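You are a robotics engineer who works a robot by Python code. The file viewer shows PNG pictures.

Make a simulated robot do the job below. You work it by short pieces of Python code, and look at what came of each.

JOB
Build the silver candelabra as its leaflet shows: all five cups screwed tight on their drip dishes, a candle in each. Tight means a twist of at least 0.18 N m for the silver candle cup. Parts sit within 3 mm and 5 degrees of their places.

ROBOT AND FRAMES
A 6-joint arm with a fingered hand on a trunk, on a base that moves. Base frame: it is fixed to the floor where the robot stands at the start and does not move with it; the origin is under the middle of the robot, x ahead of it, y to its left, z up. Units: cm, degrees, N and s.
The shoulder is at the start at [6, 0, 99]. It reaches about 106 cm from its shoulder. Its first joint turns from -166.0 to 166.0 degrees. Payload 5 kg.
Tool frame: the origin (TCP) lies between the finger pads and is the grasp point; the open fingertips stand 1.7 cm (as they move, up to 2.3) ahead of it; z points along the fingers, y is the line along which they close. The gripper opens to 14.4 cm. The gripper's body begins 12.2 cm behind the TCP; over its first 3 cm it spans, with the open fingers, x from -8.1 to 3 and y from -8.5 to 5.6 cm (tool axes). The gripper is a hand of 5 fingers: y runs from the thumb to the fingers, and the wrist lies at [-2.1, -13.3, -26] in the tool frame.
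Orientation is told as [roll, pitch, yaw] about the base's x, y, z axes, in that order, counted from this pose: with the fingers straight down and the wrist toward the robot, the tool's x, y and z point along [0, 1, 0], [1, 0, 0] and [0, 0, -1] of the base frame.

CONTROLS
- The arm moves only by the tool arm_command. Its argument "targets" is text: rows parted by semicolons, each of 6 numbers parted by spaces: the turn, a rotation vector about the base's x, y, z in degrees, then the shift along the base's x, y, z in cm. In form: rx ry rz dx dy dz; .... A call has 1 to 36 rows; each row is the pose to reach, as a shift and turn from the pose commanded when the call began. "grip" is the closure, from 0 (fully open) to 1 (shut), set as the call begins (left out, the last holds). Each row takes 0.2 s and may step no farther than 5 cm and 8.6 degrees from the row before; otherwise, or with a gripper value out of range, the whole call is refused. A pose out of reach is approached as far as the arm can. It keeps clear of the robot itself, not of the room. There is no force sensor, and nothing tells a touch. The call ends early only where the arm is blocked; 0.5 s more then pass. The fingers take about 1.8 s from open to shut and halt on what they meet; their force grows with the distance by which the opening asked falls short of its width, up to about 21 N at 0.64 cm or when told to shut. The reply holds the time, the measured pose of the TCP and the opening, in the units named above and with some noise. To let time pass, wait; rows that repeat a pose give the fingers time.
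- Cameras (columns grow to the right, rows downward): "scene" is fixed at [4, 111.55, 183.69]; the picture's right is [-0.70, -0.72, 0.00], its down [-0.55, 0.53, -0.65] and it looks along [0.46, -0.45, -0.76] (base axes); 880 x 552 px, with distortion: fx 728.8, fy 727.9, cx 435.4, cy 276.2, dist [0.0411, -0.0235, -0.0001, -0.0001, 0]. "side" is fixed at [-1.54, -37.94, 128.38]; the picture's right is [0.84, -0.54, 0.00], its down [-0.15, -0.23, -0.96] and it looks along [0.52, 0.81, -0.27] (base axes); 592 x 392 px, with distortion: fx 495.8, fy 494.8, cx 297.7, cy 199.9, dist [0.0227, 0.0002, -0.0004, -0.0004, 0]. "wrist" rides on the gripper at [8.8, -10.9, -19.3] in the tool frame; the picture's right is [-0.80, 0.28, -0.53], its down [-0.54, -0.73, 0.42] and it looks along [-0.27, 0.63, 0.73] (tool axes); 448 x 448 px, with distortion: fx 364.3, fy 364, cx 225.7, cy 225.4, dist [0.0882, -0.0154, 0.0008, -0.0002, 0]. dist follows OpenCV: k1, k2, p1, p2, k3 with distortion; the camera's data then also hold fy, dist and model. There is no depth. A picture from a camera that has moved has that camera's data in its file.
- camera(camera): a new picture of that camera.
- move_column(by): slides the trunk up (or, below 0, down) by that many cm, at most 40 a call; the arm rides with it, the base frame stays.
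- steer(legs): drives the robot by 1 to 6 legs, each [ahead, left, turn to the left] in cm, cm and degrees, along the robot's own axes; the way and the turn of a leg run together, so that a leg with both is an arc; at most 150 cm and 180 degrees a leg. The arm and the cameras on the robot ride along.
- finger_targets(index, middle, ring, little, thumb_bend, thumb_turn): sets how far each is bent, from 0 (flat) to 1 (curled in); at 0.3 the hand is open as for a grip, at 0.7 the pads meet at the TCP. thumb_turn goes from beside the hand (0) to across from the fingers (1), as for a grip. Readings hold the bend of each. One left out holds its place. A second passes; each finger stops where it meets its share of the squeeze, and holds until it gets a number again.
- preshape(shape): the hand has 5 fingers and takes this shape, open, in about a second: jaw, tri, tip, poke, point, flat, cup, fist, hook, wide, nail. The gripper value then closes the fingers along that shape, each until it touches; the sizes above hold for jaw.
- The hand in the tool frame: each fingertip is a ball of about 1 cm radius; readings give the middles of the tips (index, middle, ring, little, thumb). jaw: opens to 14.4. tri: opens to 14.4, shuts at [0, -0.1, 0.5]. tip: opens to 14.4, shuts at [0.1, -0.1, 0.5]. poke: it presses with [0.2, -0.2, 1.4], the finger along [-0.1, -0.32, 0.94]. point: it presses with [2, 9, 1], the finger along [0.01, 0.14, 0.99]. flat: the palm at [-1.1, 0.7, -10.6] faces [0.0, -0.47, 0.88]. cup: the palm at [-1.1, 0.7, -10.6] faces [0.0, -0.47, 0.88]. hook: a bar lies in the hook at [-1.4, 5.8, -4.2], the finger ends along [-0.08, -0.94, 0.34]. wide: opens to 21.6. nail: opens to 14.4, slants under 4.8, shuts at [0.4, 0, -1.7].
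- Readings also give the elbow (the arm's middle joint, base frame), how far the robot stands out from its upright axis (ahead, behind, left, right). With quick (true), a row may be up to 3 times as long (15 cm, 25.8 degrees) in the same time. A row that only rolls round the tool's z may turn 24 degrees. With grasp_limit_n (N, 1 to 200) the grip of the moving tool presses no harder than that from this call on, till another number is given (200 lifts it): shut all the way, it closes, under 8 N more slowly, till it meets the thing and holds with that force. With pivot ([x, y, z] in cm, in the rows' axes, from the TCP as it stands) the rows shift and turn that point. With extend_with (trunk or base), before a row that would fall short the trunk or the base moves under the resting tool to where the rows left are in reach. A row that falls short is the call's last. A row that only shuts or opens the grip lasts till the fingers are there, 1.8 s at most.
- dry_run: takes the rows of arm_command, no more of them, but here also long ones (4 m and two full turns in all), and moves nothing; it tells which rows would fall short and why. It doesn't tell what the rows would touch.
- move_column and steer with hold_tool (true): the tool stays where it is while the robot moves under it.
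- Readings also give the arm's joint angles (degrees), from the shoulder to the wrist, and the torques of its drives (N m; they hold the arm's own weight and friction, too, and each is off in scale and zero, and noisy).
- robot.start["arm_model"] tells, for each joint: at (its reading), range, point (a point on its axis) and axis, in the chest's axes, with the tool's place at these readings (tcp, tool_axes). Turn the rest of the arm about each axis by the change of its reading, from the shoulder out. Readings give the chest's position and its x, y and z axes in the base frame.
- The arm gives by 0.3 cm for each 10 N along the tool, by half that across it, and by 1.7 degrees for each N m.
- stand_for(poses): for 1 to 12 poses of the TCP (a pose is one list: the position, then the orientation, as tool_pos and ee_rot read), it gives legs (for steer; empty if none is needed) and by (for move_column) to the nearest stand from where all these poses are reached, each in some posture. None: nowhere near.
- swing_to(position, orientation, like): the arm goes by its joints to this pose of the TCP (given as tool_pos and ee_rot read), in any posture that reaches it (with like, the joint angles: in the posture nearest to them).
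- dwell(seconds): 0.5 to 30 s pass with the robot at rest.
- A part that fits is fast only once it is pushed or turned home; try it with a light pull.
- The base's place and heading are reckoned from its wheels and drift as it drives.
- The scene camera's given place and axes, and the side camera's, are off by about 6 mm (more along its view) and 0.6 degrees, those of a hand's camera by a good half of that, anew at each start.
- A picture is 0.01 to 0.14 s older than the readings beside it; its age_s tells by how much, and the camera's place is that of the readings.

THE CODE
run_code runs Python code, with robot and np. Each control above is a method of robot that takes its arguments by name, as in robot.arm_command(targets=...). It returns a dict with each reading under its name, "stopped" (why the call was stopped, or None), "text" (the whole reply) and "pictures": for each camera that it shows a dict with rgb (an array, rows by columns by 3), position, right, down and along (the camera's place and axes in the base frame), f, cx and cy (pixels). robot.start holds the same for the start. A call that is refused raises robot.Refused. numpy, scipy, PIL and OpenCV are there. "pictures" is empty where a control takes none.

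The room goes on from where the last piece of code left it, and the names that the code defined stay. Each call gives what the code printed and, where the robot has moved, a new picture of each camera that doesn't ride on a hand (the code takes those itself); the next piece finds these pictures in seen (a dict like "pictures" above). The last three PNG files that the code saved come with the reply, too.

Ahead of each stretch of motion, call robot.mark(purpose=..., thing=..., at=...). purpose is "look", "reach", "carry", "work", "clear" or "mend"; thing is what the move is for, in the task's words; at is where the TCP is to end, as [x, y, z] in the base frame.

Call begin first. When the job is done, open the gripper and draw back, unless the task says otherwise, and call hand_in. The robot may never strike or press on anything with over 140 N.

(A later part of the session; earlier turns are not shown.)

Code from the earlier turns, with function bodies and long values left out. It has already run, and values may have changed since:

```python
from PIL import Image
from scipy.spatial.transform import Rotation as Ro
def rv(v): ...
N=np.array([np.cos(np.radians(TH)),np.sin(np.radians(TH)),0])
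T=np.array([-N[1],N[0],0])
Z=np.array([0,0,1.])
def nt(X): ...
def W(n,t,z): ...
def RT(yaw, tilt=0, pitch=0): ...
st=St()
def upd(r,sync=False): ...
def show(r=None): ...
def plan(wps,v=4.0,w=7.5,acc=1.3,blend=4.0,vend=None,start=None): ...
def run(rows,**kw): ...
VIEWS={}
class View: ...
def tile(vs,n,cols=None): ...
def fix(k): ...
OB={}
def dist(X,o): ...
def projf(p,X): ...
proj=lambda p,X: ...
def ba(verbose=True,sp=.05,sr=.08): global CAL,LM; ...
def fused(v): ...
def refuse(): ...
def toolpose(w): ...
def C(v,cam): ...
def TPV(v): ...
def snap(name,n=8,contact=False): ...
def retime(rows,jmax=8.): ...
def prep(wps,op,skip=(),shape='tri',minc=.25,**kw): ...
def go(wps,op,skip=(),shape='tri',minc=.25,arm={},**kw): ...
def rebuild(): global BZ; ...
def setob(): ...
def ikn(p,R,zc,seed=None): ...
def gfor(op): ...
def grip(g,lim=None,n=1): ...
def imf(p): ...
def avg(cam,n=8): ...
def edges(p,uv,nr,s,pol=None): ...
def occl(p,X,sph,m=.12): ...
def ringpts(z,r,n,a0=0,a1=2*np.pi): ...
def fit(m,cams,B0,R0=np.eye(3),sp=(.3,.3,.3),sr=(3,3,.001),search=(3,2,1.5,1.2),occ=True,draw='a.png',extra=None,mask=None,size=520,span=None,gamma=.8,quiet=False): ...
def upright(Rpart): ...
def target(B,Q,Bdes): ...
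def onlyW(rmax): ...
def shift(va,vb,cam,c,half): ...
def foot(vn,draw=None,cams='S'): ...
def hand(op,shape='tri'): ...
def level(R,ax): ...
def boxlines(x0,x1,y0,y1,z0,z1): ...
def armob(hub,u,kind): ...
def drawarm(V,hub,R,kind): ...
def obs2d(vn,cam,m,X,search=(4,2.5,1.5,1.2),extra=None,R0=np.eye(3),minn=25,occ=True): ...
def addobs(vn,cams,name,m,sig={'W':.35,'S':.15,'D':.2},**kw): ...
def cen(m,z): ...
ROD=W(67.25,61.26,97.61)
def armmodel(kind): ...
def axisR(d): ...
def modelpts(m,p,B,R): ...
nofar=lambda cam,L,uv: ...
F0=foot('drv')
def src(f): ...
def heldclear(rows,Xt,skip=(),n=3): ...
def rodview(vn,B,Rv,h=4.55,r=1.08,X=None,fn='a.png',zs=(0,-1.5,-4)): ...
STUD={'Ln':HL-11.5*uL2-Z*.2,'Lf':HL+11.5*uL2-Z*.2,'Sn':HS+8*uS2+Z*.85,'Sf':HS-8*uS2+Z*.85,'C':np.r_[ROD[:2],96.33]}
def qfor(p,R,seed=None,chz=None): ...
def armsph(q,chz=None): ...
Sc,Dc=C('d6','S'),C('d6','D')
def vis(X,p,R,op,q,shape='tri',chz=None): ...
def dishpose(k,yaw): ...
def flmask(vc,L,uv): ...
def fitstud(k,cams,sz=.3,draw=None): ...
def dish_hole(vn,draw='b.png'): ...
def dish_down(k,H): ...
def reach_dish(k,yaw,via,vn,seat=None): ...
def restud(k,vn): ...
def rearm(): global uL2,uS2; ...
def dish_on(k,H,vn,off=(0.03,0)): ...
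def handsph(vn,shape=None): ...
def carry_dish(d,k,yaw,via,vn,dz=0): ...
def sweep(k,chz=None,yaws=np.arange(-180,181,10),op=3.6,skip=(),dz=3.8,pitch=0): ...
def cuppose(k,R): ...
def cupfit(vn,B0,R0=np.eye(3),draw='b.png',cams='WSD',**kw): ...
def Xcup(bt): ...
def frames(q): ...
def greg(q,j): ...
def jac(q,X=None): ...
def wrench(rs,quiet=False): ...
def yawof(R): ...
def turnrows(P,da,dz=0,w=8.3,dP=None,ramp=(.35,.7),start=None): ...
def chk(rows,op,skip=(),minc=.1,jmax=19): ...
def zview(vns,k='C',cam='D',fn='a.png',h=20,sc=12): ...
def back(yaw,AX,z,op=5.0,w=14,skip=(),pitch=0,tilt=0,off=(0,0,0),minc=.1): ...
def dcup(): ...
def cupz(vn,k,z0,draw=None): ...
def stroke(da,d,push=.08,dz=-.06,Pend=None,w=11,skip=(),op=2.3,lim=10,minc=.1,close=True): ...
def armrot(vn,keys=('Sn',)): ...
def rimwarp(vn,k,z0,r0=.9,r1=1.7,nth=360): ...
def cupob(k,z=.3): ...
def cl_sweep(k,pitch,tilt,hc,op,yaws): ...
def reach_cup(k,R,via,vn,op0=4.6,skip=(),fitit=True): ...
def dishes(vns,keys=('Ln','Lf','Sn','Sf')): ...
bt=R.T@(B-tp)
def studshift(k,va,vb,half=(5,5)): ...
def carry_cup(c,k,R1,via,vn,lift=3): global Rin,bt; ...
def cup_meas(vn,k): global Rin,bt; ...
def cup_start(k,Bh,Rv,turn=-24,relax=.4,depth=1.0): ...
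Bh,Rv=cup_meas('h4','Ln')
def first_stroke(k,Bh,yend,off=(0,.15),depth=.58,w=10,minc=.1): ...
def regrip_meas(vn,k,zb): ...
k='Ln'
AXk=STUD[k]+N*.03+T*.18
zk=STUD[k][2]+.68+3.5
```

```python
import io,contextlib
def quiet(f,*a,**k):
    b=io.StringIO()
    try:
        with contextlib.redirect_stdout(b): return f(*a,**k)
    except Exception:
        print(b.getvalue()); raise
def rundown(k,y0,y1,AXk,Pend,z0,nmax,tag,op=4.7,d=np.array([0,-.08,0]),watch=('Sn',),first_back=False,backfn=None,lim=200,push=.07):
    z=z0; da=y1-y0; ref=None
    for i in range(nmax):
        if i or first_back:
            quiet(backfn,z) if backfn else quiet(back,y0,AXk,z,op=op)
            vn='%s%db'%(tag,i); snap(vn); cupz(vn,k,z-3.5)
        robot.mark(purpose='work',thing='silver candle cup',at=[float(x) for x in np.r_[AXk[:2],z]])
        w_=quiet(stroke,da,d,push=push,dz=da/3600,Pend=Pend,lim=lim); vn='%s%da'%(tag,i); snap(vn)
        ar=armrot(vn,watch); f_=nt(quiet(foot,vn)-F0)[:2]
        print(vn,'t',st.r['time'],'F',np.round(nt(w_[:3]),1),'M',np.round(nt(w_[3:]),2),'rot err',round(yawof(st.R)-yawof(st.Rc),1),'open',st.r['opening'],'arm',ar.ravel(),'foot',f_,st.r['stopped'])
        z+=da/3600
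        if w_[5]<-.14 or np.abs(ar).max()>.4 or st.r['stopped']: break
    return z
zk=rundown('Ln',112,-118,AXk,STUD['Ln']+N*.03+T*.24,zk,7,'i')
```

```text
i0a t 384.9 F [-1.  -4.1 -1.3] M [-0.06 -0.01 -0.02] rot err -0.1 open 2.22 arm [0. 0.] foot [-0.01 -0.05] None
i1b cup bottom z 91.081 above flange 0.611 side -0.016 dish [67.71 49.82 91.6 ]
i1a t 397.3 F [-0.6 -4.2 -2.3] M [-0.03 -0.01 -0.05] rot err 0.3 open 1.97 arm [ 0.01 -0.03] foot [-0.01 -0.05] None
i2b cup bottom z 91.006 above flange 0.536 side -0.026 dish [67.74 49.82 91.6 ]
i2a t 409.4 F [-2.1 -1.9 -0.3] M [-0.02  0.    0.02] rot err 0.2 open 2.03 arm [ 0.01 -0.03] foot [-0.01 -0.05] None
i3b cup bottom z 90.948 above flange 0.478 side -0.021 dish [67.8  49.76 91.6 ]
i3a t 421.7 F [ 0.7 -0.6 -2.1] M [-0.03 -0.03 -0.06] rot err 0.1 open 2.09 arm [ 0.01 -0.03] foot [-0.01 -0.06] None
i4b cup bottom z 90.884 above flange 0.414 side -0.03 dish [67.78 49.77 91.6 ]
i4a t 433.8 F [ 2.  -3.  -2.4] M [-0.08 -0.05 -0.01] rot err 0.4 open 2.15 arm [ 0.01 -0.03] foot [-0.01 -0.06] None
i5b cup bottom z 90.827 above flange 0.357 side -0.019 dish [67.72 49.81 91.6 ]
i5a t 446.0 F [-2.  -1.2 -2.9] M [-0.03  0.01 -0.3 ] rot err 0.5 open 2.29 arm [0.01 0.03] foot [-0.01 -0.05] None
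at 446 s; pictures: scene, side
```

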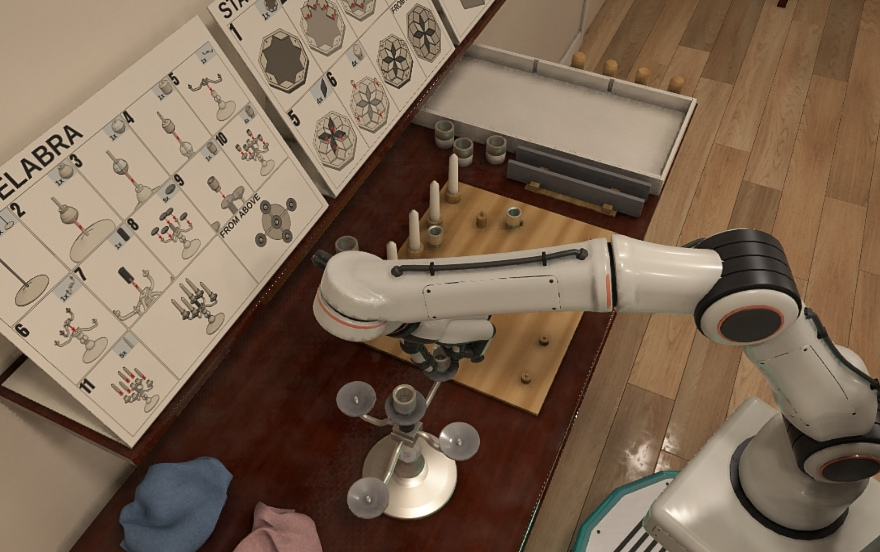

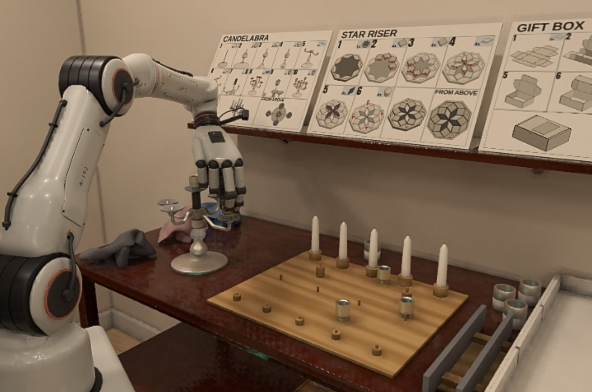

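```python
r0=st.r; upd(robot.dwell(seconds=.5)); w_=wrench([r0,st.r])
OB['cLn']=cupob('Ln')
if w_[5]<-.22:
    B=reach_cup('C',RT(30),[(W(66.5,38,98.5),RT(-70)),(W(65,22,93),RT(5))],'j1')
    print({k:studshift(k,'h2','j1') for k in('Lf','Sn','Sf')})
    for k in('Ln','C'): print(k); cupfit('j1',STUD[k]+Z*.3,cams='SD',draw=None); print(nt(STUD[k]))
```

```text
dtau [0.54 1.72 1.73 0.3  0.56 0.17] F [-1.9 -1.1 -3.2] M [-0.03 -0.02 -0.28] sdFz,Mz 0.4 0.042
rows 41 qmin [ -43.64   -9.      0.     65.35  -83.78   37.92 -114.82] qmax [ 19.07  31.3    0.   118.52  31.9  147.56  87.  ] maxstep 8.3 err 0.01
  clear [(0.74, 'cupC', 'thumbtip', 39), (0.84, 'cLn', 'indextip', 0), (1.27, 'dishLn', 'indextip', 0)]
t 457.1 stopped None ntz [64.37 13.81 80.2 ] err [-0.03 -0.3  -0.22] rot err [ 0.12  0.19 -0.2 ] open 4.75 bend [0.58, 0.58, 0.95, 0.96, 0.56, 1.0]
  tips [[1.23, 3.15, 0.51], [-1.21, 3.18, 0.5], [-3.58, -0.96, -7.81], [-5.2, -1.28, -8.78], [-0.06, -3.49, 0.42]]
  q [19.3, 19.4, 0.0, 107.2, 32.0, 58.1, -115.1] tau [0.64, -24.69, -0.21, -16.66, 1.88, 1.18, 0.26]
fit ntz [64.39 13.87 76.98] axis(n,t deg) [-0.  0.] yaw -0.0 sd [0.02 0.01 0.03 0.01 0.01 0.  ] bias [ 0.46  0.02 -0.05] npts [223, 71, 21]
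[-0.03 -0.01  3.28]
{'Lf': (array([ 0.04, -0.04,  0.  ]), 0.99), 'Sn': (array([-0.01, -0.  ,  0.  ]), 0.98), 'Sf': (array([ 0.02, -0.05,  0.  ]), 0.988)}
Ln
fit ntz [67.65 49.74 90.8 ] axis(n,t deg) [-0.15  0.27] yaw 0.0 sd [0.05 0.05 0.03 0.81 0.76 0.  ] bias [ 0.08 -0.03] npts [98, 63]
[67.65 49.73 90.47]
C
fit ntz [67.28 61.22 96.5 ] axis(n,t deg) [-0.32 -0.01] yaw 0.0 sd [0.04 0.04 0.03 0.67 0.66 0.  ] bias [0.15 0.06] npts [113, 57]
[67.23 61.25 96.25]
at 457 s; pictures: scene, side, b.png
```

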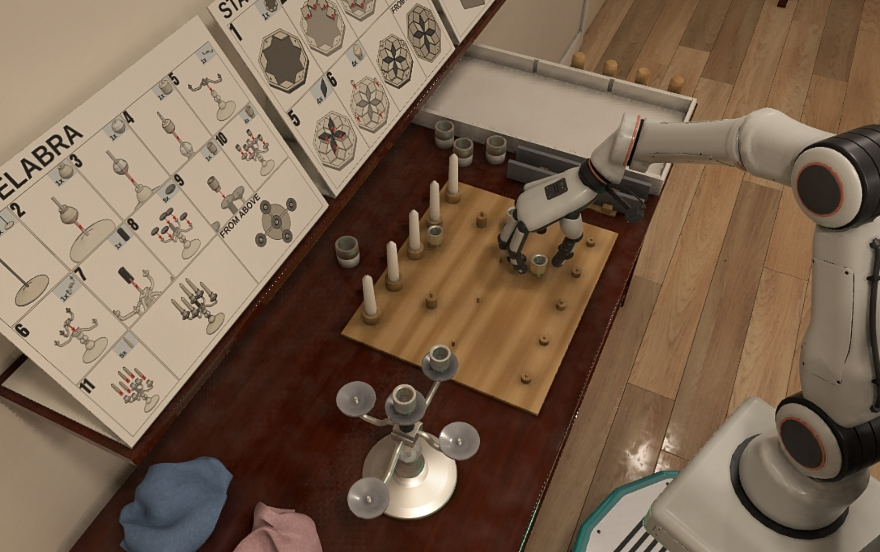

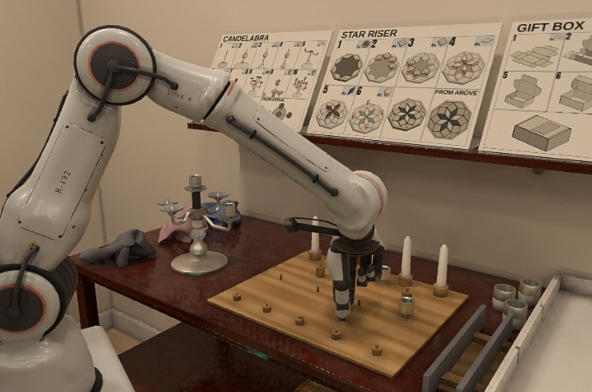

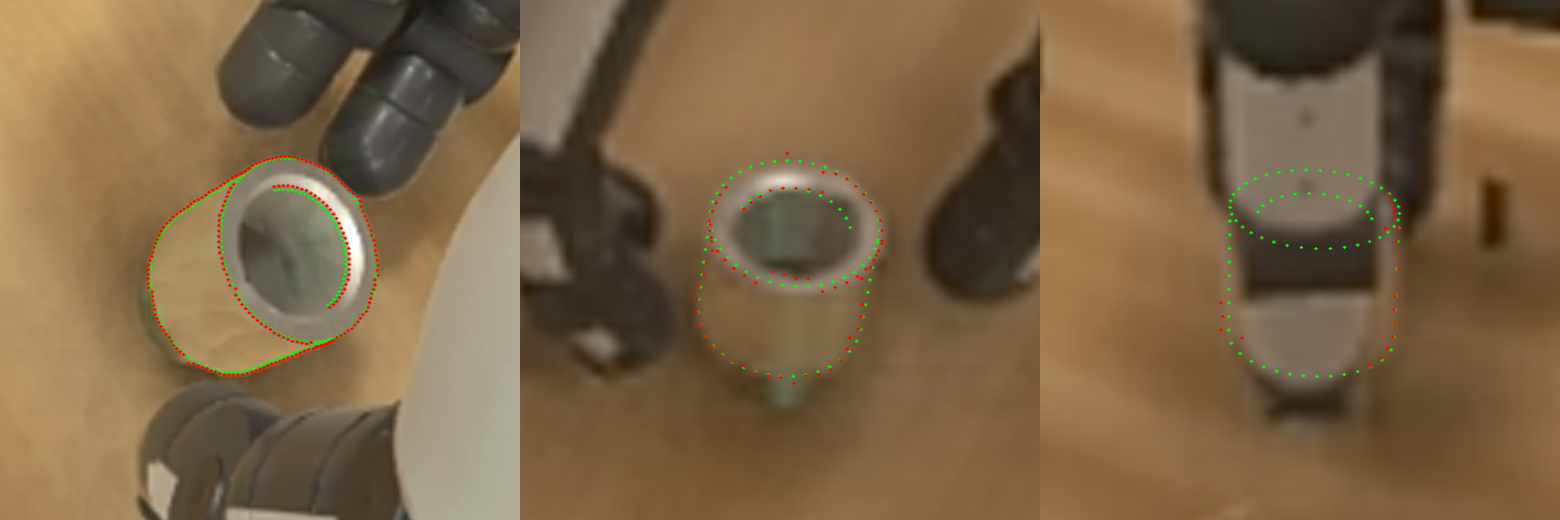

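```python
STUD['Lf']=W(66.80,72.67,90.45); STUD['Sf']=W(75.18,61.44,92.64)
run([(st.pc+Z*.15,st.Rc),(st.pc+Z*.15,st.Rc)],grip=1.0,grasp_limit_n=12)
if st.r['opening']>2.5: grip(1.0)
snap('j2'); tp,R=TPV('j2'); B,Rv=cupfit('j2',B,draw=None); bt=R.T@(B-tp); print(bt,dcup())
Bh,Rv=carry_cup('C','Lf',RT(72),[(W(62,26,93),RT(36)),(W(58,48,100),RT(52)),(W(58.5,65,100),RT(65)),(W(63,72.5,99.5),RT(72))],'j3')
```

```text
t 458.0 stopped None ntz [64.42 13.93 80.52] err [ 0.02 -0.18 -0.05] rot err [ 0.04  0.14 -0.2 ] open 3.34 bend [0.61, 0.64, 0.95, 0.96, 0.6, 1.0]
  tips [[1.17, 2.62, 0.52], [-1.23, 2.21, 0.48], [-3.58, -0.96, -7.81], [-5.2, -1.28, -8.78], [-0.04, -2.82, 0.42]]
  q [19.2, 19.1, 0.0, 107.1, 31.8, 58.1, -114.9] tau [1.1, -23.73, -0.11, -17.35, 1.67, 1.28, 0.27]
t 458.8 stopped None ntz [64.42 13.88 80.54] err [ 0.02 -0.24 -0.03] rot err [ 0.04  0.14 -0.2 ] open 2.62 bend [0.65, 0.65, 0.95, 0.96, 0.6, 1.0]
  tips [[1.23, 1.78, 0.64], [-1.23, 2.04, 0.54], [-3.58, -0.96, -7.81], [-5.2, -1.28, -8.78], [-0.03, -2.91, 0.4]]
  q [19.3, 19.1, 0.0, 107.1, 31.8, 58.2, -114.9] tau [0.73, -24.4, -0.1, -16.94, 1.68, 1.22, 0.32]
fit ntz [63.91 13.86 77.05] axis(n,t deg) [ 6.2  -2.64] yaw -0.0 sd [0.04 0.03 0.04 0.64 0.53 0.  ] bias [ 0.   -0.12 -0.07] npts [176, 63, 25]
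[ 0.19 -0.48  3.52] [-0.01 -0.33  0.  ]
rows 24 qmin [ -44.71  -12.53    0.     84.87   14.12   58.2  -114.9 ] qmax [ 19.3   19.1    0.   116.27  31.8   68.97 -75.81] maxstep 6.5 err 0.01
  clear [(2.85, 'dishLf', 'indextip', 23), (2.92, 'cC', 'middle', 14), (2.97, 'dishC', 'middle', 15), (3.07, 'board', 'middletip', 0)]
  OK
[(0.67, 'L', 23), (0.75, 'dishLf', 23), (2.66, 'dishSn', 16)]
t 464.1 stopped None ntz [67.28 72.96 95.97] err [ 0.15 -0.11  0.1 ] rot err [0.06 0.19 0.1 ] open 2.04 bend [0.66, 0.66, 1.0, 1.0, 0.62, 1.0]
  tips [[1.36, 1.66, 0.63], [-1.16, 1.79, 0.48], [-3.53, -0.61, -9.32], [-5.21, -0.73, -9.98], [0.16, -2.61, 0.42]]
  q [-43.3, 17.4, 0.0, 86.4, 16.3, 64.2, -80.7] tau [0.46, -26.89, 0.0, -19.65, 1.77, 0.02, 0.36]
  dtau [-0.17 -0.71 -0.11 -0.04 -0.07  0.05] F [-0.  -0.2  0.5] M [-0.04 -0.03 -0.09] sdFz,Mz 0.5 0.054
fit ntz [67.04 72.63 92.49] axis(n,t deg) [1.23 0.45] yaw 0.0 sd [0.03 0.04 0.03 0.68 0.5  0.  ] bias [0.09 0.08 0.15] npts [161, 67, 32]
fit ntz [66.98 72.66 92.47] axis(n,t deg) [1.14 0.56] yaw 0.0 sd [0.04 0.04 0.05 0.49 0.55 0.  ] bias [0.1  0.07] npts [72, 33]
bottom [67.01 72.65 92.48] rel stud [ 0.21 -0.02  2.03] in tool [ 0.09 -0.34  3.45] [ 0.12 -0.28  0.  ]
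at 464 s; pictures: scene, side, b.png
```

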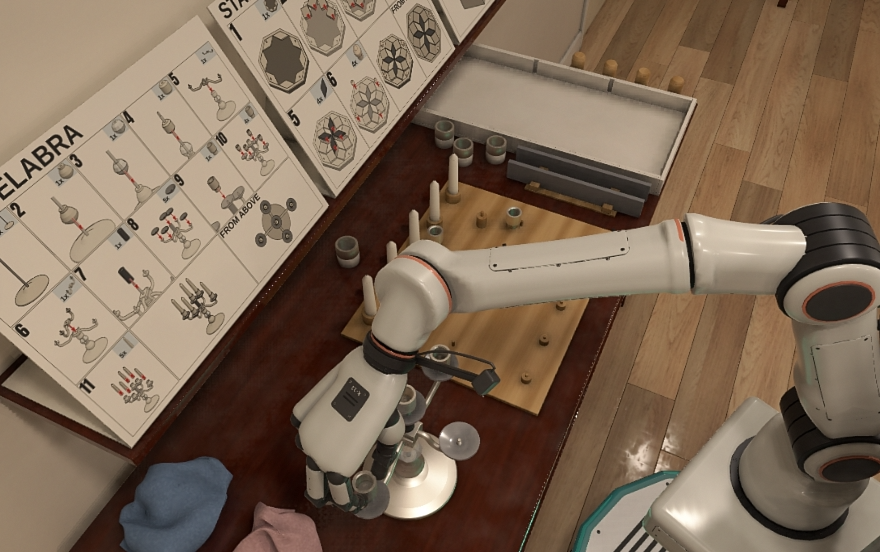

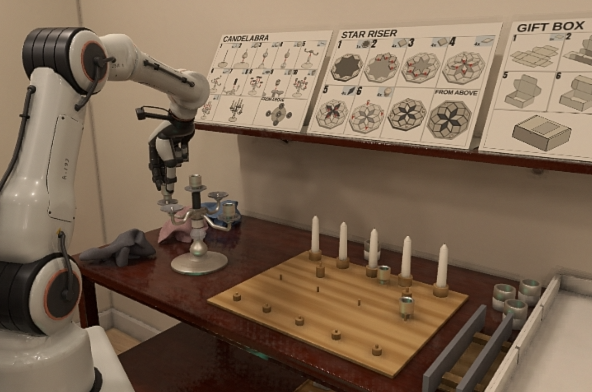

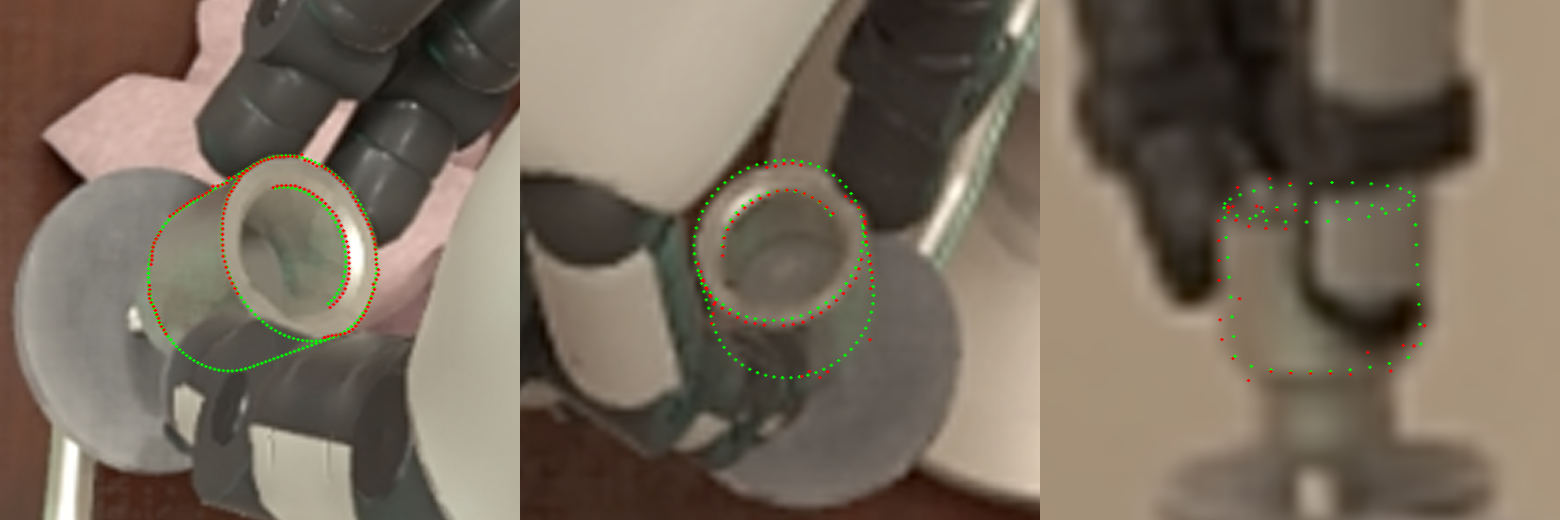

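```python
w_=cup_start('Lf',Bh,Rv,relax=.2); Bh,Rv=cup_meas('j4','Lf')
```

```text
rows 7 qmin [-48.16  11.18   0.    86.4    7.12  43.96 -80.7 ] qmax [-43.3   17.4    0.    96.54  17.49  64.2  -42.45] maxstep 9.0 err 0.01
  clear [(1.82, 'dishLf', 'thumbtip', 6), (2.16, 'L', 'thumbtip', 6), (3.68, 'dishC', 'thumb', 1)]
t 466.0 stopped None ntz [67.03 73.08 94.75] err [ 0.02  0.11 -0.09] rot err [ 0.31  0.02 -0.1 ] open 1.91 bend [0.66, 0.66, 1.0, 1.0, 0.62, 1.0]
  tips [[1.27, 1.64, 0.7], [-1.16, 1.79, 0.48], [-3.53, -0.61, -9.32], [-5.21, -0.73, -9.98], [0.04, -2.62, 0.39]]
  q [-48.0, 10.7, 0.0, 97.0, 7.8, 43.8, -42.8] tau [1.43, -24.41, 0.05, -20.59, 0.46, -1.34, 0.2]
  dtau [ 0.83 -0.4  -0.48 -0.36 -0.22 -0.11] F [ 0.6 -1.5  0.8] M [-0.02 -0.    0.04] sdFz,Mz 0.5 0.059
fit ntz [66.81 72.77 91.47] axis(n,t deg) [-0.77 -0.27] yaw 0.0 sd [0.03 0.03 0.03 0.57 0.39 0.  ] bias [-0.07  0.21  0.01] npts [175, 82, 26]
fit ntz [66.75 72.83 91.49] axis(n,t deg) [-0.61 -0.13] yaw 0.0 sd [0.05 0.05 0.11 0.59 0.46 0.  ] bias [ 0.15 -0.04] npts [88, 26]
bottom [66.78 72.8  91.48] rel stud [-0.02  0.13  1.03] in tool [ 0.1  -0.36  3.32] [ 0.05 -0.29  0.  ]
at 466 s; pictures: scene, side, b.png
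```

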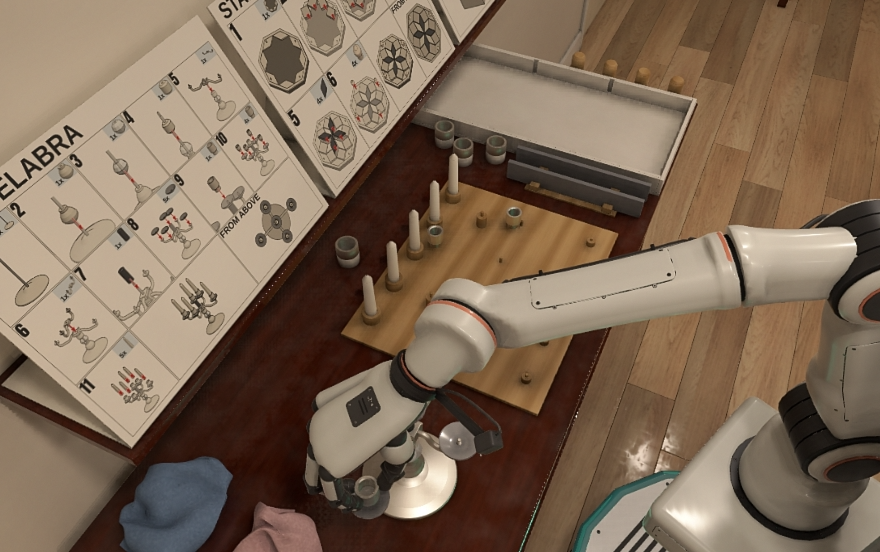

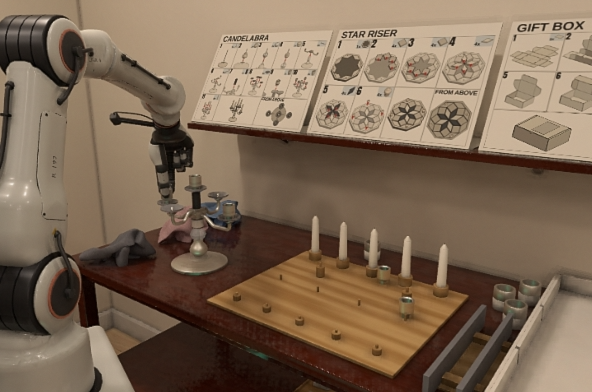

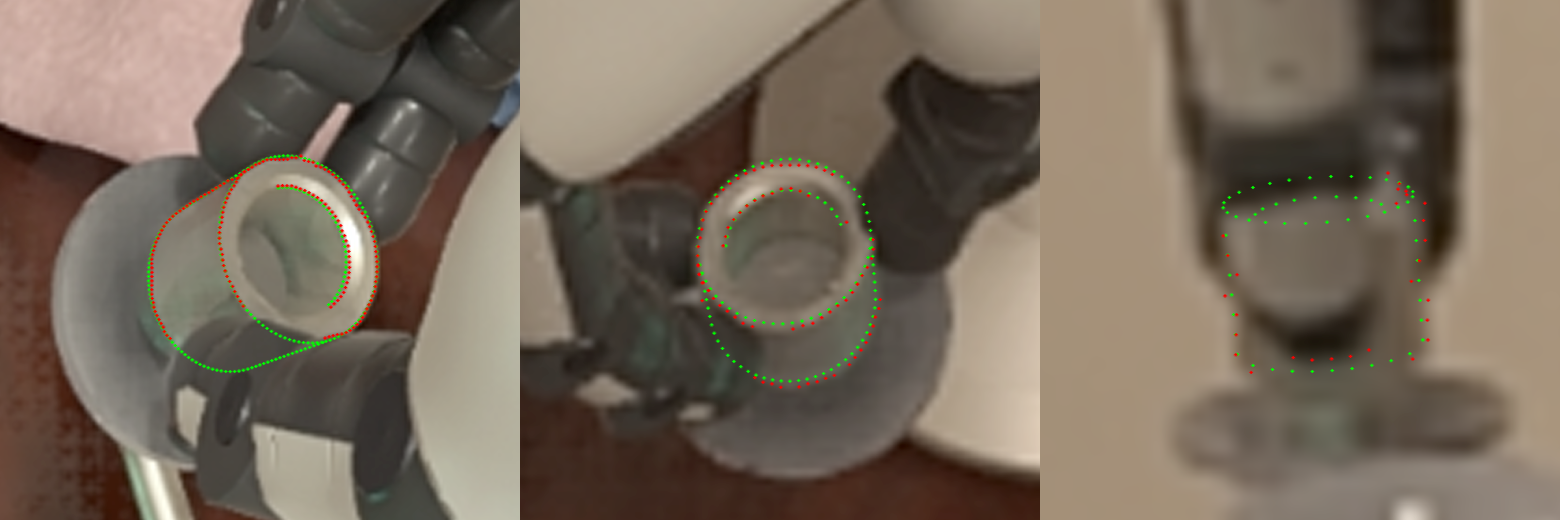

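```python
k='Lf'; Bh[2]-=.05
first_stroke(k,Bh,-82,off=(0.02,.2)); snap('j5'); print(nt(foot('j5')-F0),armrot('j5',('Sn',)))
AXk=STUD[k]+N*.03+T*.16; zk=STUD[k][2]+.68+3.5
back(132,AXk,zk,op=4.6); B,d_=regrip_meas('j6',k,STUD[k][2]+.66); cupz('j6',k,91.1,draw='a.png'); wrench([st.r])
```

```text
pivot cmd rel [-0.11  0.1   4.39]
rows 16 qmin [-66.03   9.45   0.    49.09 -85.47  39.59 -42.8 ] qmax [-48.    43.77   0.    99.18   7.8  140.93  71.02] maxstep 20.0 err 0.01
  clear [(1.03, 'dishC', 'middle', 13), (1.38, 'dishLf', 'thumbtip', 15), (1.79, 'cC', 'little', 7)]
t 469.7 stopped None ntz [66.94 72.5  94.79] err [ 0.17 -0.    0.39] rot err [-0.21 -0.76  0.01] open 1.98 bend [0.67, 0.66, 1.0, 1.0, 0.62, 1.0]
  tips [[1.26, 1.53, 0.59], [-1.19, 1.68, 0.52], [-3.53, -0.61, -9.32], [-5.21, -0.73, -9.98], [0.04, -2.62, 0.39]]
  q [-64.7, 42.9, 0.0, 49.8, -85.2, 140.2, 68.2] tau [3.05, -29.86, 0.01, -14.12, -2.1, -0.29, 0.29]
  dtau [ 2.51  3.72  3.56 -0.22  0.16 -0.02] F [-0.3 -5.4 -6.3] M [-0.03 -0.03 -0.  ] sdFz,Mz 0.5 0.05
fit ntz [67.25 61.26 77.  ] axis(n,t deg) [0. 0.] yaw 0.0 sd [0.5 0.5 0.  0.  0.  0. ] bias [0.] npts [0]
[ 0.03 -0.    0.  ] [[0. 0.]]
rows 20 qmin [ -66.28    9.09    0.     49.39  -85.2    40.99 -149.26] qmax [-41.61  43.35   0.    99.38  17.47 140.2   71.71] maxstep 28.2 err 0.01
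  clear [(0.75, 'dishC', 'middle', 0), (1.57, 'cC', 'middle', 0), (1.59, 'dishLf', 'indextip', 0)]
t 475.0 stopped None ntz [66.92 72.65 94.76] err [ 0.09 -0.18  0.13] rot err [-0.06  0.22  0.  ] open 4.66 bend [0.57, 0.58, 0.95, 0.96, 0.57, 1.0]
  tips [[1.26, 3.27, 0.5], [-1.22, 3.29, 0.53], [-3.53, -0.89, -7.9], [-5.2, -1.27, -8.84], [-0.02, -3.41, 0.36]]
  q [-42.7, 43.1, 0.0, 49.3, -7.7, 123.5, -149.7] tau [0.79, -32.38, -0.1, -17.24, 2.26, 2.2, 0.28]
j6 cup [0.16 0.21 0.62] in tool [-0.18  0.1   3.66]
j6 cup bottom z 91.323 above flange 0.873 side -0.026 dish [66.94 72.68 91.58]
  dtau [ 0.11  1.32  0.46 -0.01  0.07 -0.03] F [-0.6 -0.  -1.3] M [0.05 0.04 0.05] sdFz,Mz 0.5 0.058
at 475 s; pictures: scene, side, b.png, a.png
```

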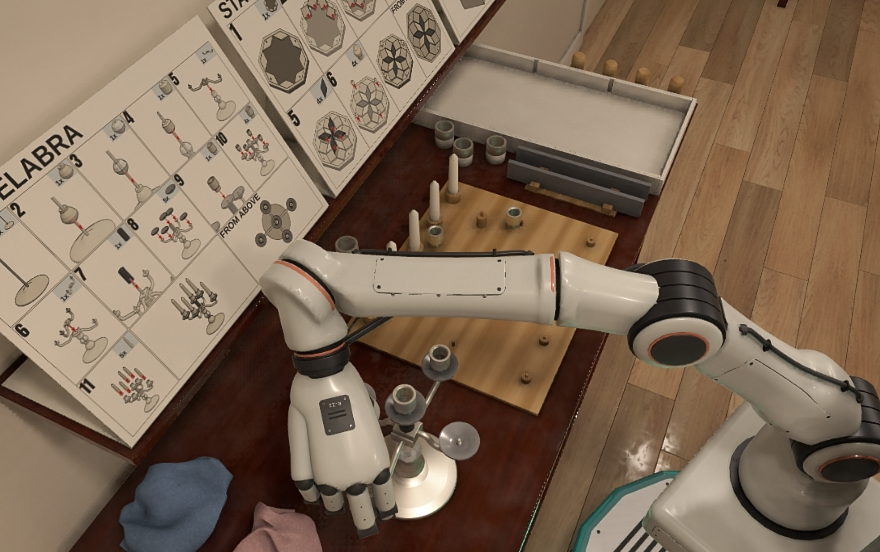

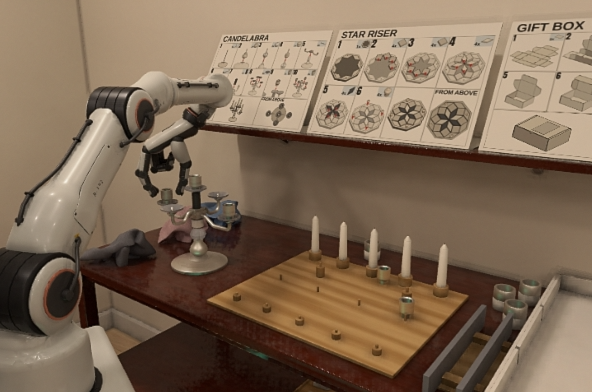

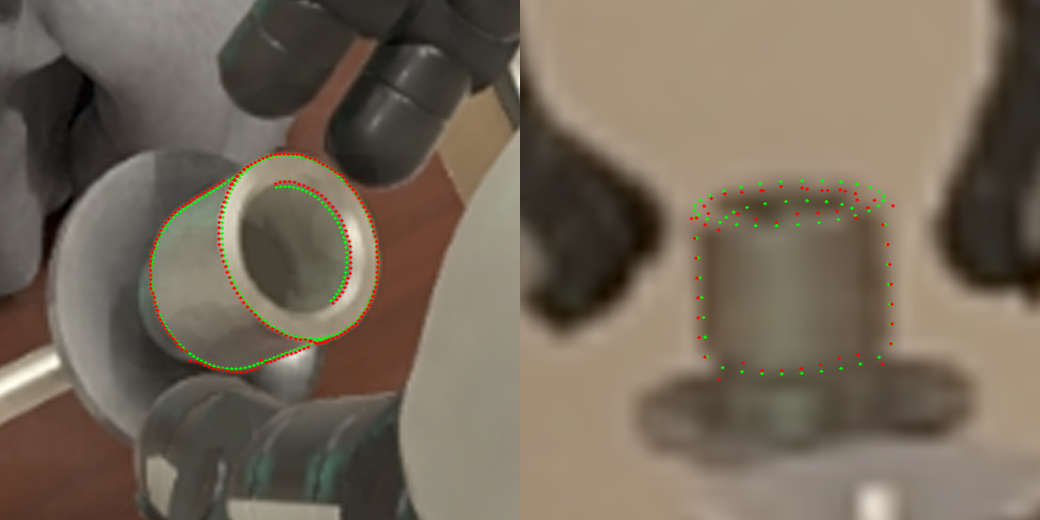

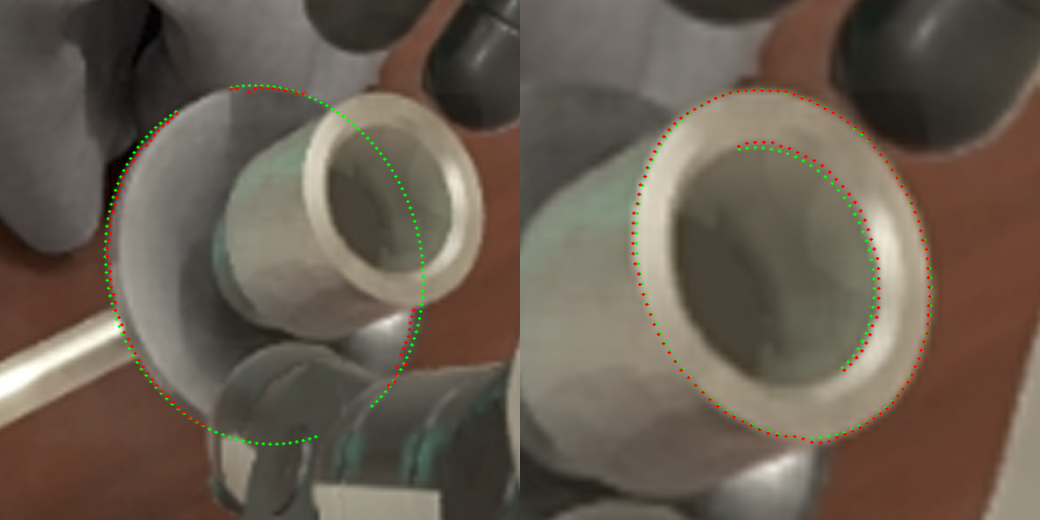

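```python
def watch2(va,vb,key='Ln'):
    o=[]
    for X,h in((np.r_[ROD[:2],78.5],(32,14)),(STUD[key]+Z*.3,(13,9))):
        try: o+=list(shift(va,vb,'D',proj(Dc,X),h)[0]/3.9)
        except Exception: o+=[9,9]
    return np.round(o,2)
def rundown(k,y0,y1,AXk,Pend,z0,nmax,tag,ref,wk='Ln',op=4.7,d=np.array([0,-.08,0]),first_back=False,backfn=None,lim=200,push=.07):
    z=z0; da=y1-y0
    for i in range(nmax):
        if i or first_back:
            quiet(backfn,z) if backfn else quiet(back,y0,AXk,z,op=op)
            vn='%s%db'%(tag,i); snap(vn); cupz(vn,k,z-3.5)
        robot.mark(purpose='work',thing='silver candle cup',at=[float(x) for x in np.r_[AXk[:2],z]])
        w_=quiet(stroke,da,d,push=push,dz=da/3600,Pend=Pend,lim=lim); vn='%s%da'%(tag,i); snap(vn)
        ar=watch2(ref,vn,wk)
        print(vn,'t',st.r['time'],'F',np.round(nt(w_[:3]),1),'M',np.round(nt(w_[3:]),2),'rot err',round(yawof(st.R)-yawof(st.Rc),1),'open',st.r['opening'],'shift foot,arm',ar,st.r['stopped'])
        z+=da/3600
        if w_[5]<-.14 or np.abs(ar).max()>.4 or st.r['stopped']: break
    return z
print(watch2('j2','j5'),watch2('j2','j6'))
AXk=AXk+N*.03+T*.1; zk-=.05
run([(np.r_[AXk[:2],zk],st.Rc)]) if False else None
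st_shift=np.r_[AXk[:2],zk]-st.pc
_stroke0=stroke
def stroke(da,d,push=.08,dz=-.06,Pend=None,w=11,skip=(),op=2.3,lim=10,minc=.1,pre=None):
    global st_shift
    p0=st.pc+st_shift; st_shift=np.zeros(3)
    P=p0+st.Rc@d; dP=np.zeros(3) if Pend is None else np.r_[(Pend-P)[:2],0]
    s0=(p0-Z*push,st.Rc)
    head=[(p0,st.Rc)]*(1 if np.linalg.norm(p0-st.pc)<1e-6 else 5)
    for ww in (w,8.4):
        rows=head+[s0]+turnrows(P,da,dz,w=ww,dP=dP,start=s0,ramp=(.3,.65))
        chk(rows,op,skip,minc,jmax=26)
        try: r=run(rows,grip=1.0,grasp_limit_n=lim); break
        except robot.Refused as e: print('refused',e)
    return wrench([st.r])
zk=rundown('Lf',132,-82,AXk,STUD['Lf']+N*.03+T*.3,zk,8,'k','j2',op=4.6,push=.09)
```

```text
[ 0.03  0.02  0.02 -0.02] [ 0.    0.   -0.   -0.03]
k0a t 481.0 F [-2.3 -6.5 -2.4] M [-0.05 -0.02  0.01] rot err -0.1 open 2.17 shift foot,arm [ 0.02  0.02  0.02 -0.02] None
k1b cup bottom z 91.234 above flange 0.784 side -0.022 dish [66.93 72.65 91.58]
k1a t 491.9 F [-1.7 -1.1 -3.6] M [-0.06 -0.03  0.  ] rot err -0.1 open 2.22 shift foot,arm [ 0.02  0.02  0.01 -0.02] None
k2b cup bottom z 91.142 above flange 0.692 side 0.013 dish [67.   72.73 91.58]
k2a t 502.9 F [-1.7 -2.4 -0.1] M [-0.04 -0.03  0.01] rot err -0.1 open 2.1 shift foot,arm [ 0.02  0.02  0.02 -0.02] None
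k3b cup bottom z 91.094 above flange 0.644 side -0.0 dish [66.94 72.66 91.58]
k3a t 513.4 F [-2.7 -2.8 -0.2] M [-0.08 -0.03  0.  ] rot err -0.3 open 2.13 shift foot,arm [ 0.02  0.02  0.02 -0.01] None
k4b cup bottom z 91.048 above flange 0.598 side 0.0 dish [66.89 72.72 91.58]
k4a t 524.3 F [-0.1 -3.6 -2.5] M [-0.05 -0.01  0.02] rot err 0.3 open 2.28 shift foot,arm [ 0.02  0.02  0.01 -0.02] None
k5b cup bottom z 90.971 above flange 0.521 side 0.014 dish [66.95 72.7  91.58]
k5a t 534.7 F [-1.7 -0.8 -2.9] M [-0.01  0.   -0.03] rot err 0.2 open 1.89 shift foot,arm [ 0.01  0.02  0.   -0.02] None
k6b cup bottom z 90.906 above flange 0.456 side 0.005 dish [66.95 72.69 91.58]
k6a t 545.3 F [ 2.7 -0.9 -2.2] M [-0.03  0.    0.02] rot err -0.4 open 1.22 shift foot,arm [-0.42 -0.25 -2.06  0.14] None
at 545 s; pictures: scene, side
```

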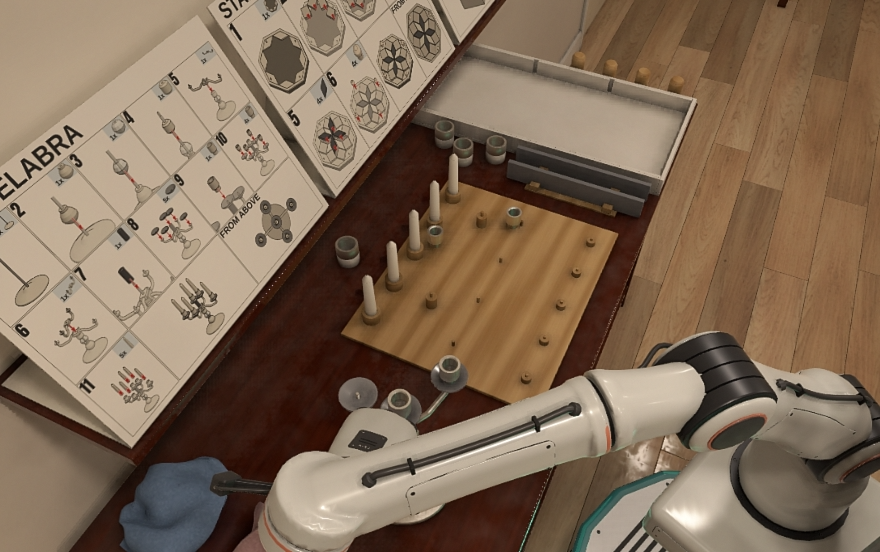

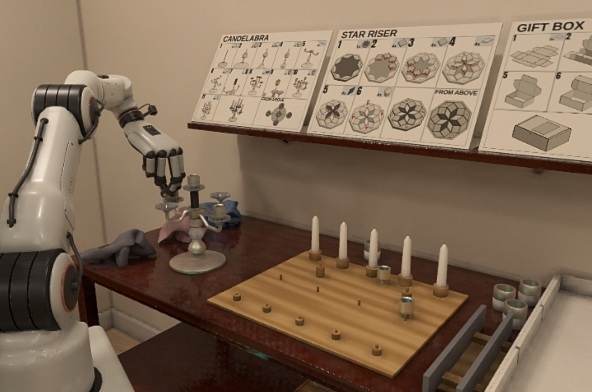

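```python
show(); snap('k7')
Image.fromarray(VIEWS['k7']['W']['rgb']).resize((896,896),Image.LANCZOS).save('c.png')
vs=[View(C(v,'D'),center=proj(Dc,np.r_[ROD[:2],88]),half=62,sc=7.5,gamma=.8) for v in('k5a','k7')]; tile(vs,'a.png')
vs=[View(C(v,'S'),center=proj(Sc,np.r_[ROD[:2],90]),half=90,sc=5,gamma=.8) for v in('k5a','k7')]; tile(vs,'b.png')
```

```text
t 545.3 stopped None ntz [66.65 72.82 94.11] err [-0.19 -0.08  0.04] rot err [-0.14 -0.42 -0.4 ] open 1.22 bend [0.71, 0.72, 1.0, 1.0, 0.67, 1.0]
  tips [[1.08, 1.13, 0.22], [-1.32, 0.6, 0.07], [-3.53, -0.62, -9.33], [-5.23, -0.87, -9.99], [0.38, -0.38, -0.04]]
  q [-64.8, 42.5, 0.0, 51.2, -83.3, 138.3, 70.8] tau [1.87, -31.47, -0.04, -17.61, -2.35, -0.87, 0.41]
at 545 s; pictures: c.png, a.png, b.png
```

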